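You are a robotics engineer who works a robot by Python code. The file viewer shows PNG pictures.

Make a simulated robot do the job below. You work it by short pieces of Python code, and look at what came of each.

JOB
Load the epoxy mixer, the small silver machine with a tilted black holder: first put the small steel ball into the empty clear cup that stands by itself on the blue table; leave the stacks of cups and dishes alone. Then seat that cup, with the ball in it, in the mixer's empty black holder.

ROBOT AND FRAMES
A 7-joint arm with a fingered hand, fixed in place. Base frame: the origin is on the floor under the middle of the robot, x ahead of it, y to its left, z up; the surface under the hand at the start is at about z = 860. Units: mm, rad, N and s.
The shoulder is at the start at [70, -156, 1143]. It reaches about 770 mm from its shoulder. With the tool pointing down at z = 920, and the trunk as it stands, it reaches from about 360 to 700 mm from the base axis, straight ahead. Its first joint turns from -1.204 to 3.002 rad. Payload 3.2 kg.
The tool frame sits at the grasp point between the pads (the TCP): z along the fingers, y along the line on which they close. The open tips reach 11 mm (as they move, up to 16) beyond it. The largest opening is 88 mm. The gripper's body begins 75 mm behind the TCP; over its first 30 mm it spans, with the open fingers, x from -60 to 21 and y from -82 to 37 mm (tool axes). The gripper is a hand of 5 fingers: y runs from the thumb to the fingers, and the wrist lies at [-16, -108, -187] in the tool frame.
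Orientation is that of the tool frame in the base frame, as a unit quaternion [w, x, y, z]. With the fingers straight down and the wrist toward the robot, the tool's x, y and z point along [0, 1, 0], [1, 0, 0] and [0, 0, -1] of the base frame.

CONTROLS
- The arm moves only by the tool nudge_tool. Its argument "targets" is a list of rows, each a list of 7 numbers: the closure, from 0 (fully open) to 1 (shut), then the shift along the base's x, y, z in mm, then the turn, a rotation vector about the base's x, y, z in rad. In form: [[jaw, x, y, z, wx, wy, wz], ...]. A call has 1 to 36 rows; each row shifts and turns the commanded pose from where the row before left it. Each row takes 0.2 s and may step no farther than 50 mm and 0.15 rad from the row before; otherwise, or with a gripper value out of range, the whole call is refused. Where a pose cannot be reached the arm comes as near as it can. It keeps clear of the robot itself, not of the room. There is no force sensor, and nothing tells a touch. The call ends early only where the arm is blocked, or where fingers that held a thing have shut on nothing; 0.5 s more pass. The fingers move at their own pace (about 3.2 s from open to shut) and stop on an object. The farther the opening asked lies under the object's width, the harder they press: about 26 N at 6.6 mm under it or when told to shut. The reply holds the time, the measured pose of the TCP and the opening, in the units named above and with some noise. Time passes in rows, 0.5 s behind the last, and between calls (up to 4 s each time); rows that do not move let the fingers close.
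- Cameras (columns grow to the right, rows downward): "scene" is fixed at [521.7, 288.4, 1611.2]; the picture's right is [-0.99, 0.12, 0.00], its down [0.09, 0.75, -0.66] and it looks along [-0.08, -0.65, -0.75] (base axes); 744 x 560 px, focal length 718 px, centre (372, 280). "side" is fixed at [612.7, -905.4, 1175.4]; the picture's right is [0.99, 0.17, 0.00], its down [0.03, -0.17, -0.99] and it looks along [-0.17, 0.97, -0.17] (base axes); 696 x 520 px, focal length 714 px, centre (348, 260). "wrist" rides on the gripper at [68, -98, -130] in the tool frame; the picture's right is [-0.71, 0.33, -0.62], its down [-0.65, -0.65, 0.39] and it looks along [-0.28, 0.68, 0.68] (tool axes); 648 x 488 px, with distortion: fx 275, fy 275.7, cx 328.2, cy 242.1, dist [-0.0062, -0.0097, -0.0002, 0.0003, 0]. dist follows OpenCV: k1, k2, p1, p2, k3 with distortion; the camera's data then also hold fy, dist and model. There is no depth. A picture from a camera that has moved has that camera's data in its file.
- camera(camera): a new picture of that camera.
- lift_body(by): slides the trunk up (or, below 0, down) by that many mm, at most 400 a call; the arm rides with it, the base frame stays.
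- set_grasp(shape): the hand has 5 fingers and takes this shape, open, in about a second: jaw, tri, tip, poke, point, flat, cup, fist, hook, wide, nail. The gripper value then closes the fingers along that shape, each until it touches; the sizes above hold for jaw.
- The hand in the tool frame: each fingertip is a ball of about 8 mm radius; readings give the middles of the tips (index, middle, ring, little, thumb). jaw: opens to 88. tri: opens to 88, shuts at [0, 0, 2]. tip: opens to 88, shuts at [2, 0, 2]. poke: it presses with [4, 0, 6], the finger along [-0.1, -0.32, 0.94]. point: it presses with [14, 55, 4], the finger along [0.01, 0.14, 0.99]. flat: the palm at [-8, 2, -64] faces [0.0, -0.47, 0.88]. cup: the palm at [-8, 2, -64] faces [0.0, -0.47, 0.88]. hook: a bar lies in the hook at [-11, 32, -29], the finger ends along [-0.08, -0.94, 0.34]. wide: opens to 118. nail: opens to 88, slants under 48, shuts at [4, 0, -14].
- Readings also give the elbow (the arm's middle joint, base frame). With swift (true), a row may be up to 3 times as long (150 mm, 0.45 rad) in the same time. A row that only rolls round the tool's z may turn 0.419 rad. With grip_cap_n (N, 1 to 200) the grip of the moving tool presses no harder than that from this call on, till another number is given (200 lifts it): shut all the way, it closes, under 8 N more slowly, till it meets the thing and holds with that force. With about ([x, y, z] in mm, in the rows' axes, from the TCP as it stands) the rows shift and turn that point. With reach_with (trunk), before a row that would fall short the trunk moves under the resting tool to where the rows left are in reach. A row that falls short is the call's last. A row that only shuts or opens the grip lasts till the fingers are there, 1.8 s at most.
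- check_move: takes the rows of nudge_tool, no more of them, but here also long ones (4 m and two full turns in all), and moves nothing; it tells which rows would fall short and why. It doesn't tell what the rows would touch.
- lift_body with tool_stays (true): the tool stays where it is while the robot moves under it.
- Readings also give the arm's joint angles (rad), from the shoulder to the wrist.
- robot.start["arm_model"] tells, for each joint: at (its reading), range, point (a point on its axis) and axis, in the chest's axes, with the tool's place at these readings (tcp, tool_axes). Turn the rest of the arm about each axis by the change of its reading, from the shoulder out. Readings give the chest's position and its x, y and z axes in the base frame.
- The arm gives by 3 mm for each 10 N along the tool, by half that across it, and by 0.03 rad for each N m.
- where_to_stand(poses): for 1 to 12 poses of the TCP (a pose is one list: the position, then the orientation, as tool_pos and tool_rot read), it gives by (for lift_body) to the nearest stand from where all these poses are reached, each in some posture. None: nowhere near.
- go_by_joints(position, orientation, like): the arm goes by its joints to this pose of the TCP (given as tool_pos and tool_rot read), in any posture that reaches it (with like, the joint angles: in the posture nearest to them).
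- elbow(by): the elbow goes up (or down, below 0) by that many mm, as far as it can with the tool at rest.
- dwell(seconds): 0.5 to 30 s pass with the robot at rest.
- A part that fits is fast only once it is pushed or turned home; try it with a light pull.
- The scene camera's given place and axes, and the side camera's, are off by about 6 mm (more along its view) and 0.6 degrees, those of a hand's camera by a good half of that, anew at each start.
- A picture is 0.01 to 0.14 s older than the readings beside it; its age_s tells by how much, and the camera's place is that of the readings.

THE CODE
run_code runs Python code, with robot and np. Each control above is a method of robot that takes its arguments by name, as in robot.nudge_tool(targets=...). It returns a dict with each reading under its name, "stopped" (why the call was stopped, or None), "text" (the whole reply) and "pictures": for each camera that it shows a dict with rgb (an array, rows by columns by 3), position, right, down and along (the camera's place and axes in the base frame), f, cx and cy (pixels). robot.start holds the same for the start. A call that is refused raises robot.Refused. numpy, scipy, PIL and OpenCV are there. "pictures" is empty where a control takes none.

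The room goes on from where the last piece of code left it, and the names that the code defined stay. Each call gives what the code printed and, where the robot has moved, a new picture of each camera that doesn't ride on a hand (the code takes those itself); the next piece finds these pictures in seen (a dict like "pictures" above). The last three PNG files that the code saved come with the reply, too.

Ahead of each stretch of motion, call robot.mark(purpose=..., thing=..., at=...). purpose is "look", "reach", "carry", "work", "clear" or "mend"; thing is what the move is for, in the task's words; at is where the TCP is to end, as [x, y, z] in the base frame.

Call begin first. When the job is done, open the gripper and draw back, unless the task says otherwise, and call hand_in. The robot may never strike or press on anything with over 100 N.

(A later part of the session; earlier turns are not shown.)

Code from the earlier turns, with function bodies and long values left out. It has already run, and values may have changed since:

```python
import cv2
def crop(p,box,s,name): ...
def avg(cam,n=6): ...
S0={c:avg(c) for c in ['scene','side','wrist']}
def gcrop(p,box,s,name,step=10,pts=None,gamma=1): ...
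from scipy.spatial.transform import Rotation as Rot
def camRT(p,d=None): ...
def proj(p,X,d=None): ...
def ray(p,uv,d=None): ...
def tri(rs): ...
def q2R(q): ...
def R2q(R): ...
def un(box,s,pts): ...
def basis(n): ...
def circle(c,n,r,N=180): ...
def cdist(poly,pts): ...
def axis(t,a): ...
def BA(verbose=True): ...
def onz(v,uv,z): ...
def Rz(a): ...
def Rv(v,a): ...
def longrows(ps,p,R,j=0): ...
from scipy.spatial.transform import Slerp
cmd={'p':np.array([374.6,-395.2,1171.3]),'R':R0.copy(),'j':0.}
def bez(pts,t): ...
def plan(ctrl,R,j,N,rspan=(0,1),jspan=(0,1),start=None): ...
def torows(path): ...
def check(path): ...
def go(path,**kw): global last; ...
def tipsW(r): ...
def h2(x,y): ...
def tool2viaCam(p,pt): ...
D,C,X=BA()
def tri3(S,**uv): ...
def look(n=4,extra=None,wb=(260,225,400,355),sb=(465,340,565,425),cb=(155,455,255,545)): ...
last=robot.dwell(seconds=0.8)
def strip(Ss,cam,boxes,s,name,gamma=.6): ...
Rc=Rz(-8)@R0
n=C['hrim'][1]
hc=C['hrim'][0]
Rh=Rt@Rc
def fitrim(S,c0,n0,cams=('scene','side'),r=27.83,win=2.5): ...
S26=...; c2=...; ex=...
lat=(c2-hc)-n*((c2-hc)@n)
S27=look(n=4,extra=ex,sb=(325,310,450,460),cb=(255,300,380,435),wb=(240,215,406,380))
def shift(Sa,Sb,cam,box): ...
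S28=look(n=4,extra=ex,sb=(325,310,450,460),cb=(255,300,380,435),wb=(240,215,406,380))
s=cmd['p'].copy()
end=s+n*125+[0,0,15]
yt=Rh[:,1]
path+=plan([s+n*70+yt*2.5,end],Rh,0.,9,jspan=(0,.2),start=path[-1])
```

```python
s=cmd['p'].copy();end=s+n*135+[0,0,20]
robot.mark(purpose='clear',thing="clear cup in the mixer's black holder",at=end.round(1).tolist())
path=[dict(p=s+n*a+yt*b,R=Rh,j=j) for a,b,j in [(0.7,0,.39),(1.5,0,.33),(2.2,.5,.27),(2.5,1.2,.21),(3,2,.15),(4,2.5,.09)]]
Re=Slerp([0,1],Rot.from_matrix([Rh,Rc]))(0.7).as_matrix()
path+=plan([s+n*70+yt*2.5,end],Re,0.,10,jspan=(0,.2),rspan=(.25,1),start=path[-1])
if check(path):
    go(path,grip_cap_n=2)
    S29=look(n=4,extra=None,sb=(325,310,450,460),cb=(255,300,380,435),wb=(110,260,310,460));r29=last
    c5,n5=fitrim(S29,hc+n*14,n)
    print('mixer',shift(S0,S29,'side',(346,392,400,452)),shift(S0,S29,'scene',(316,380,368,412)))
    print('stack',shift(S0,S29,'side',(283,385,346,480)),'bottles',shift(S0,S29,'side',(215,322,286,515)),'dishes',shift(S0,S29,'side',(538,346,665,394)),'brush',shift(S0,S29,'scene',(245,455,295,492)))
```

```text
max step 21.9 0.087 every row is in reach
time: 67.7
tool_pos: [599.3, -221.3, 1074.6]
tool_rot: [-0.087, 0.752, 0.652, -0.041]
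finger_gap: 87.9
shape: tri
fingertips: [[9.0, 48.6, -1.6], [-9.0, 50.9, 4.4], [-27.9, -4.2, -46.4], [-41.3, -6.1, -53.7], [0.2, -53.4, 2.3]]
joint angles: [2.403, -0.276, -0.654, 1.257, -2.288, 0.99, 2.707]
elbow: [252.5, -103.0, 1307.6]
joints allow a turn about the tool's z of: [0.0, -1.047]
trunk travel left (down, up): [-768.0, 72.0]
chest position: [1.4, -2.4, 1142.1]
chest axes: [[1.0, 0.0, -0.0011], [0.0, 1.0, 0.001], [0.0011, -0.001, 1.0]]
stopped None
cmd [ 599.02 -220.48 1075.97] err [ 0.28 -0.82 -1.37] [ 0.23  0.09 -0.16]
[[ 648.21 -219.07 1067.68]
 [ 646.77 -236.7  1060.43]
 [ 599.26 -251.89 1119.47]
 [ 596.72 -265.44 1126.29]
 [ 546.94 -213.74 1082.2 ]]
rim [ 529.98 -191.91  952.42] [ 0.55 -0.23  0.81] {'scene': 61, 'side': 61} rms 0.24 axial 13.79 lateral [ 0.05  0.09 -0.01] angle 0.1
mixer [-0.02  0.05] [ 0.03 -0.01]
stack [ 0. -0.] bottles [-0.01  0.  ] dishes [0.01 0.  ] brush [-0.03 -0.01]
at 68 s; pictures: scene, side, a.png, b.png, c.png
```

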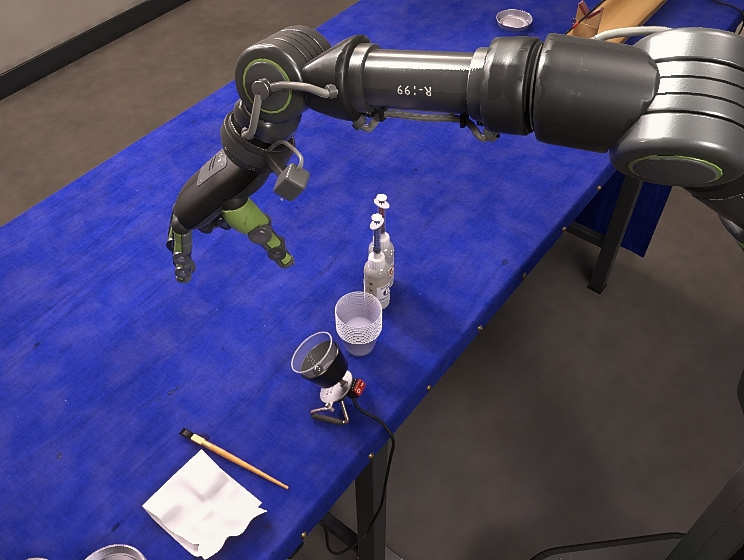

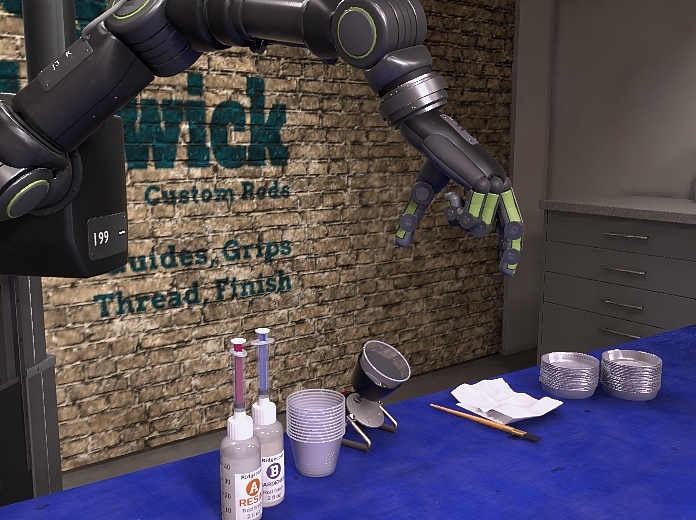

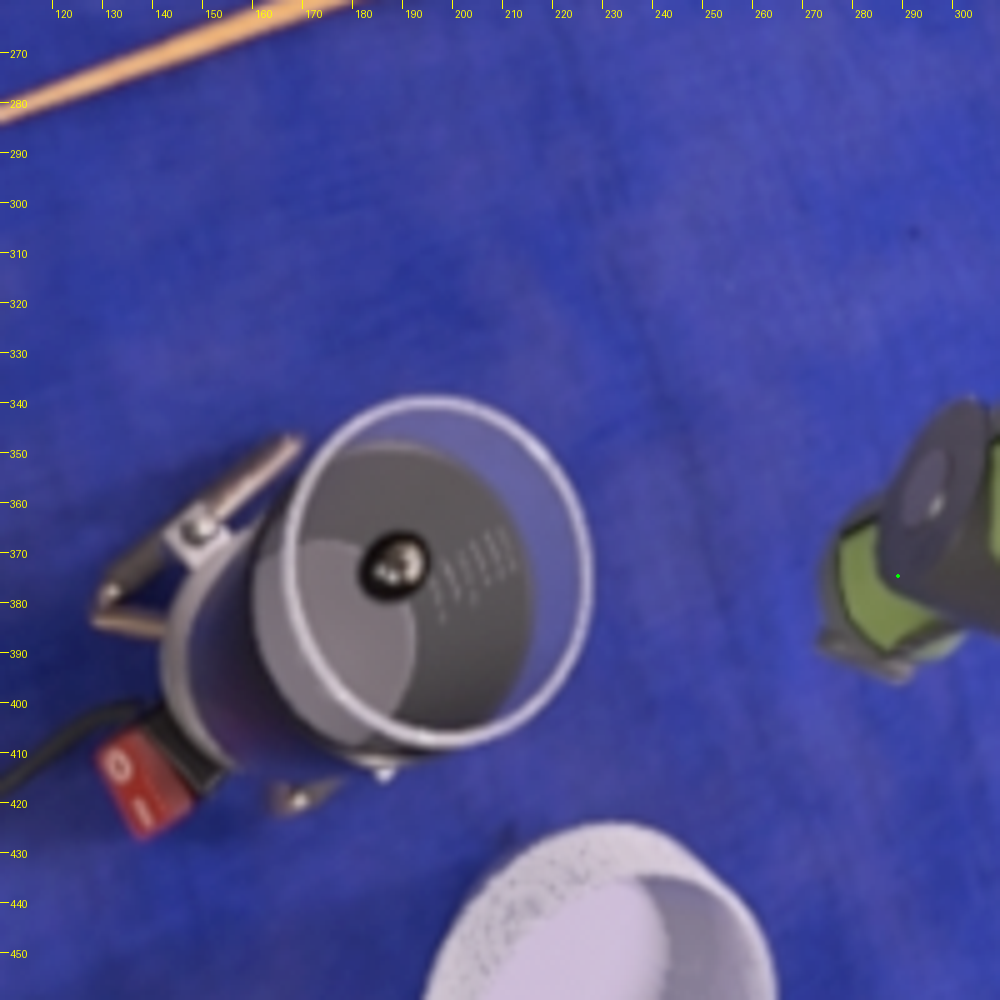

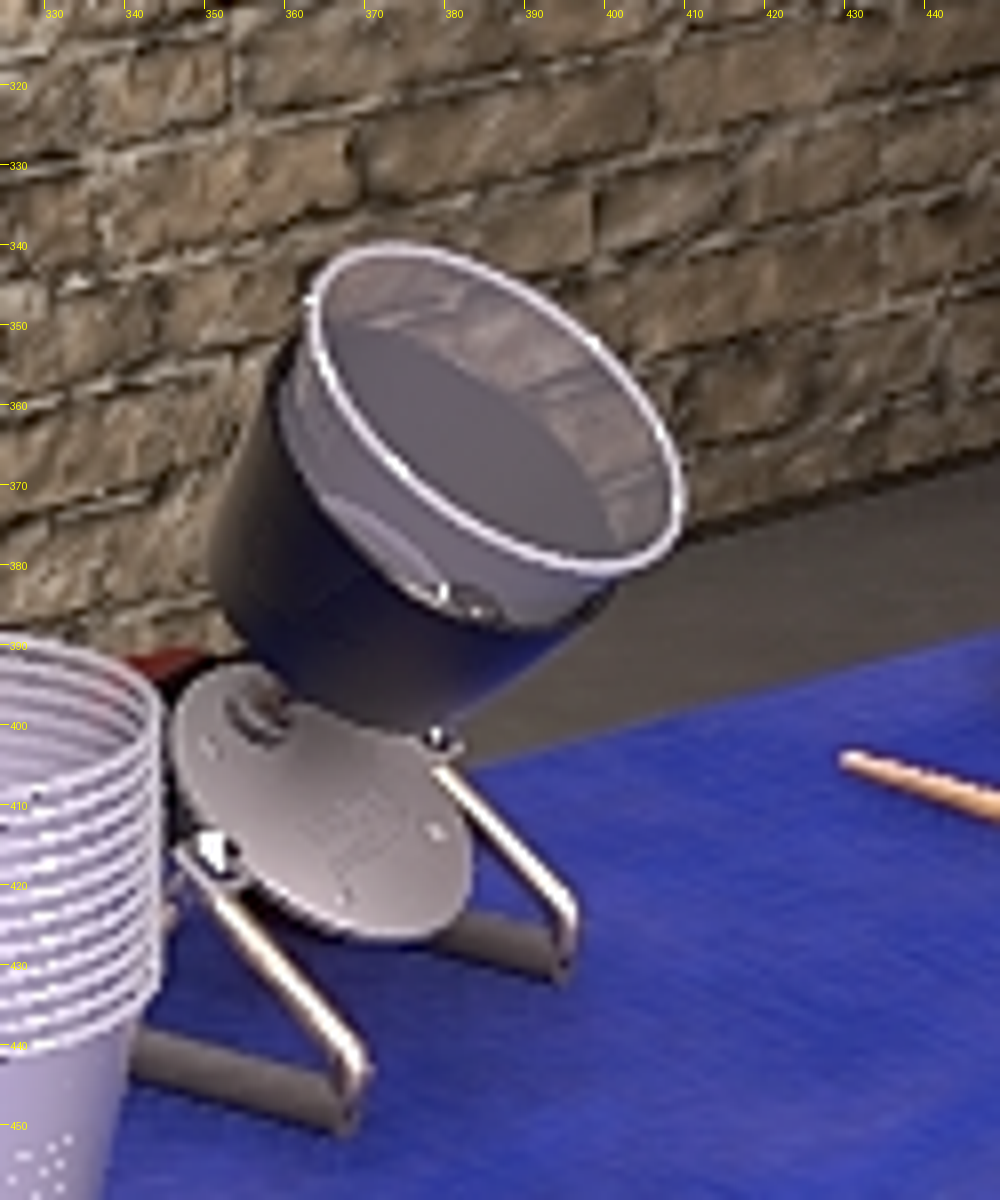

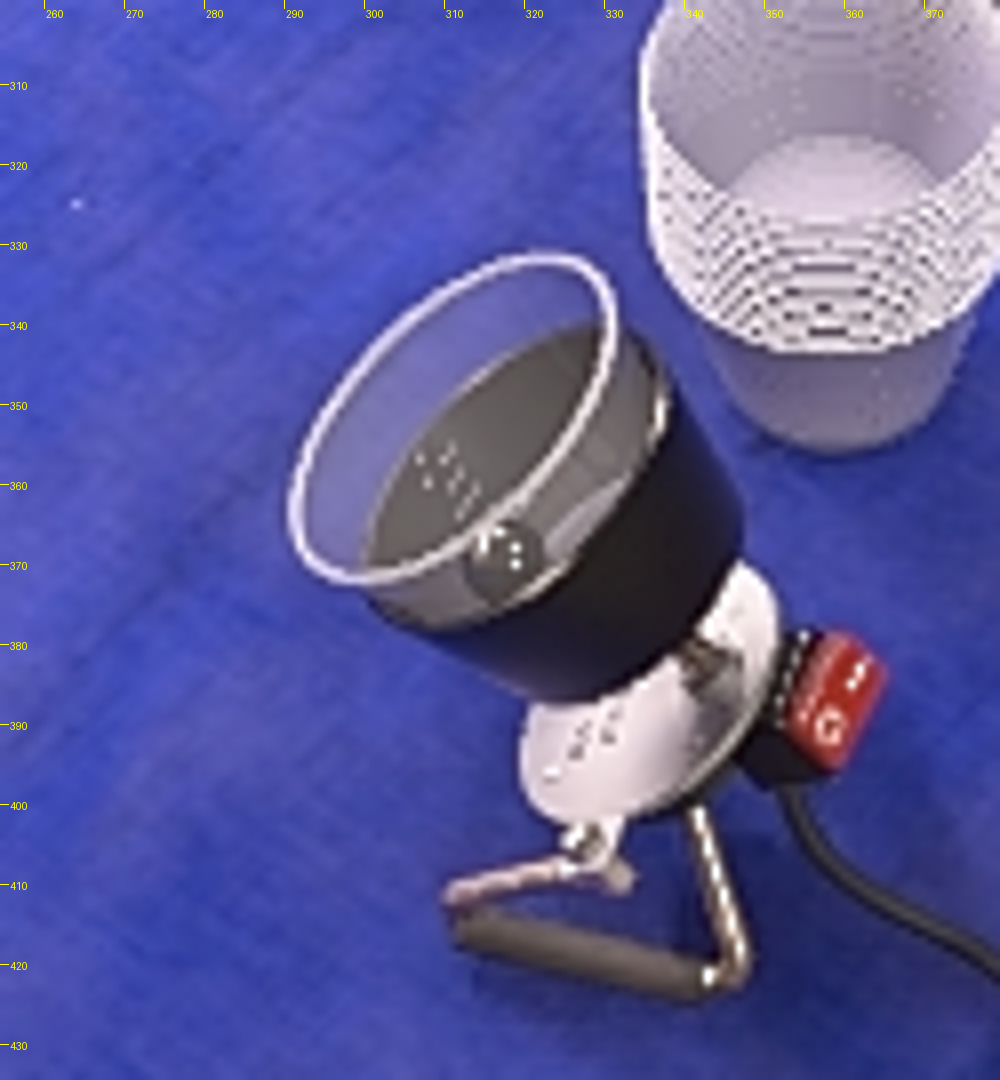

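Request:
hand_in()

```text
Handed in.
```

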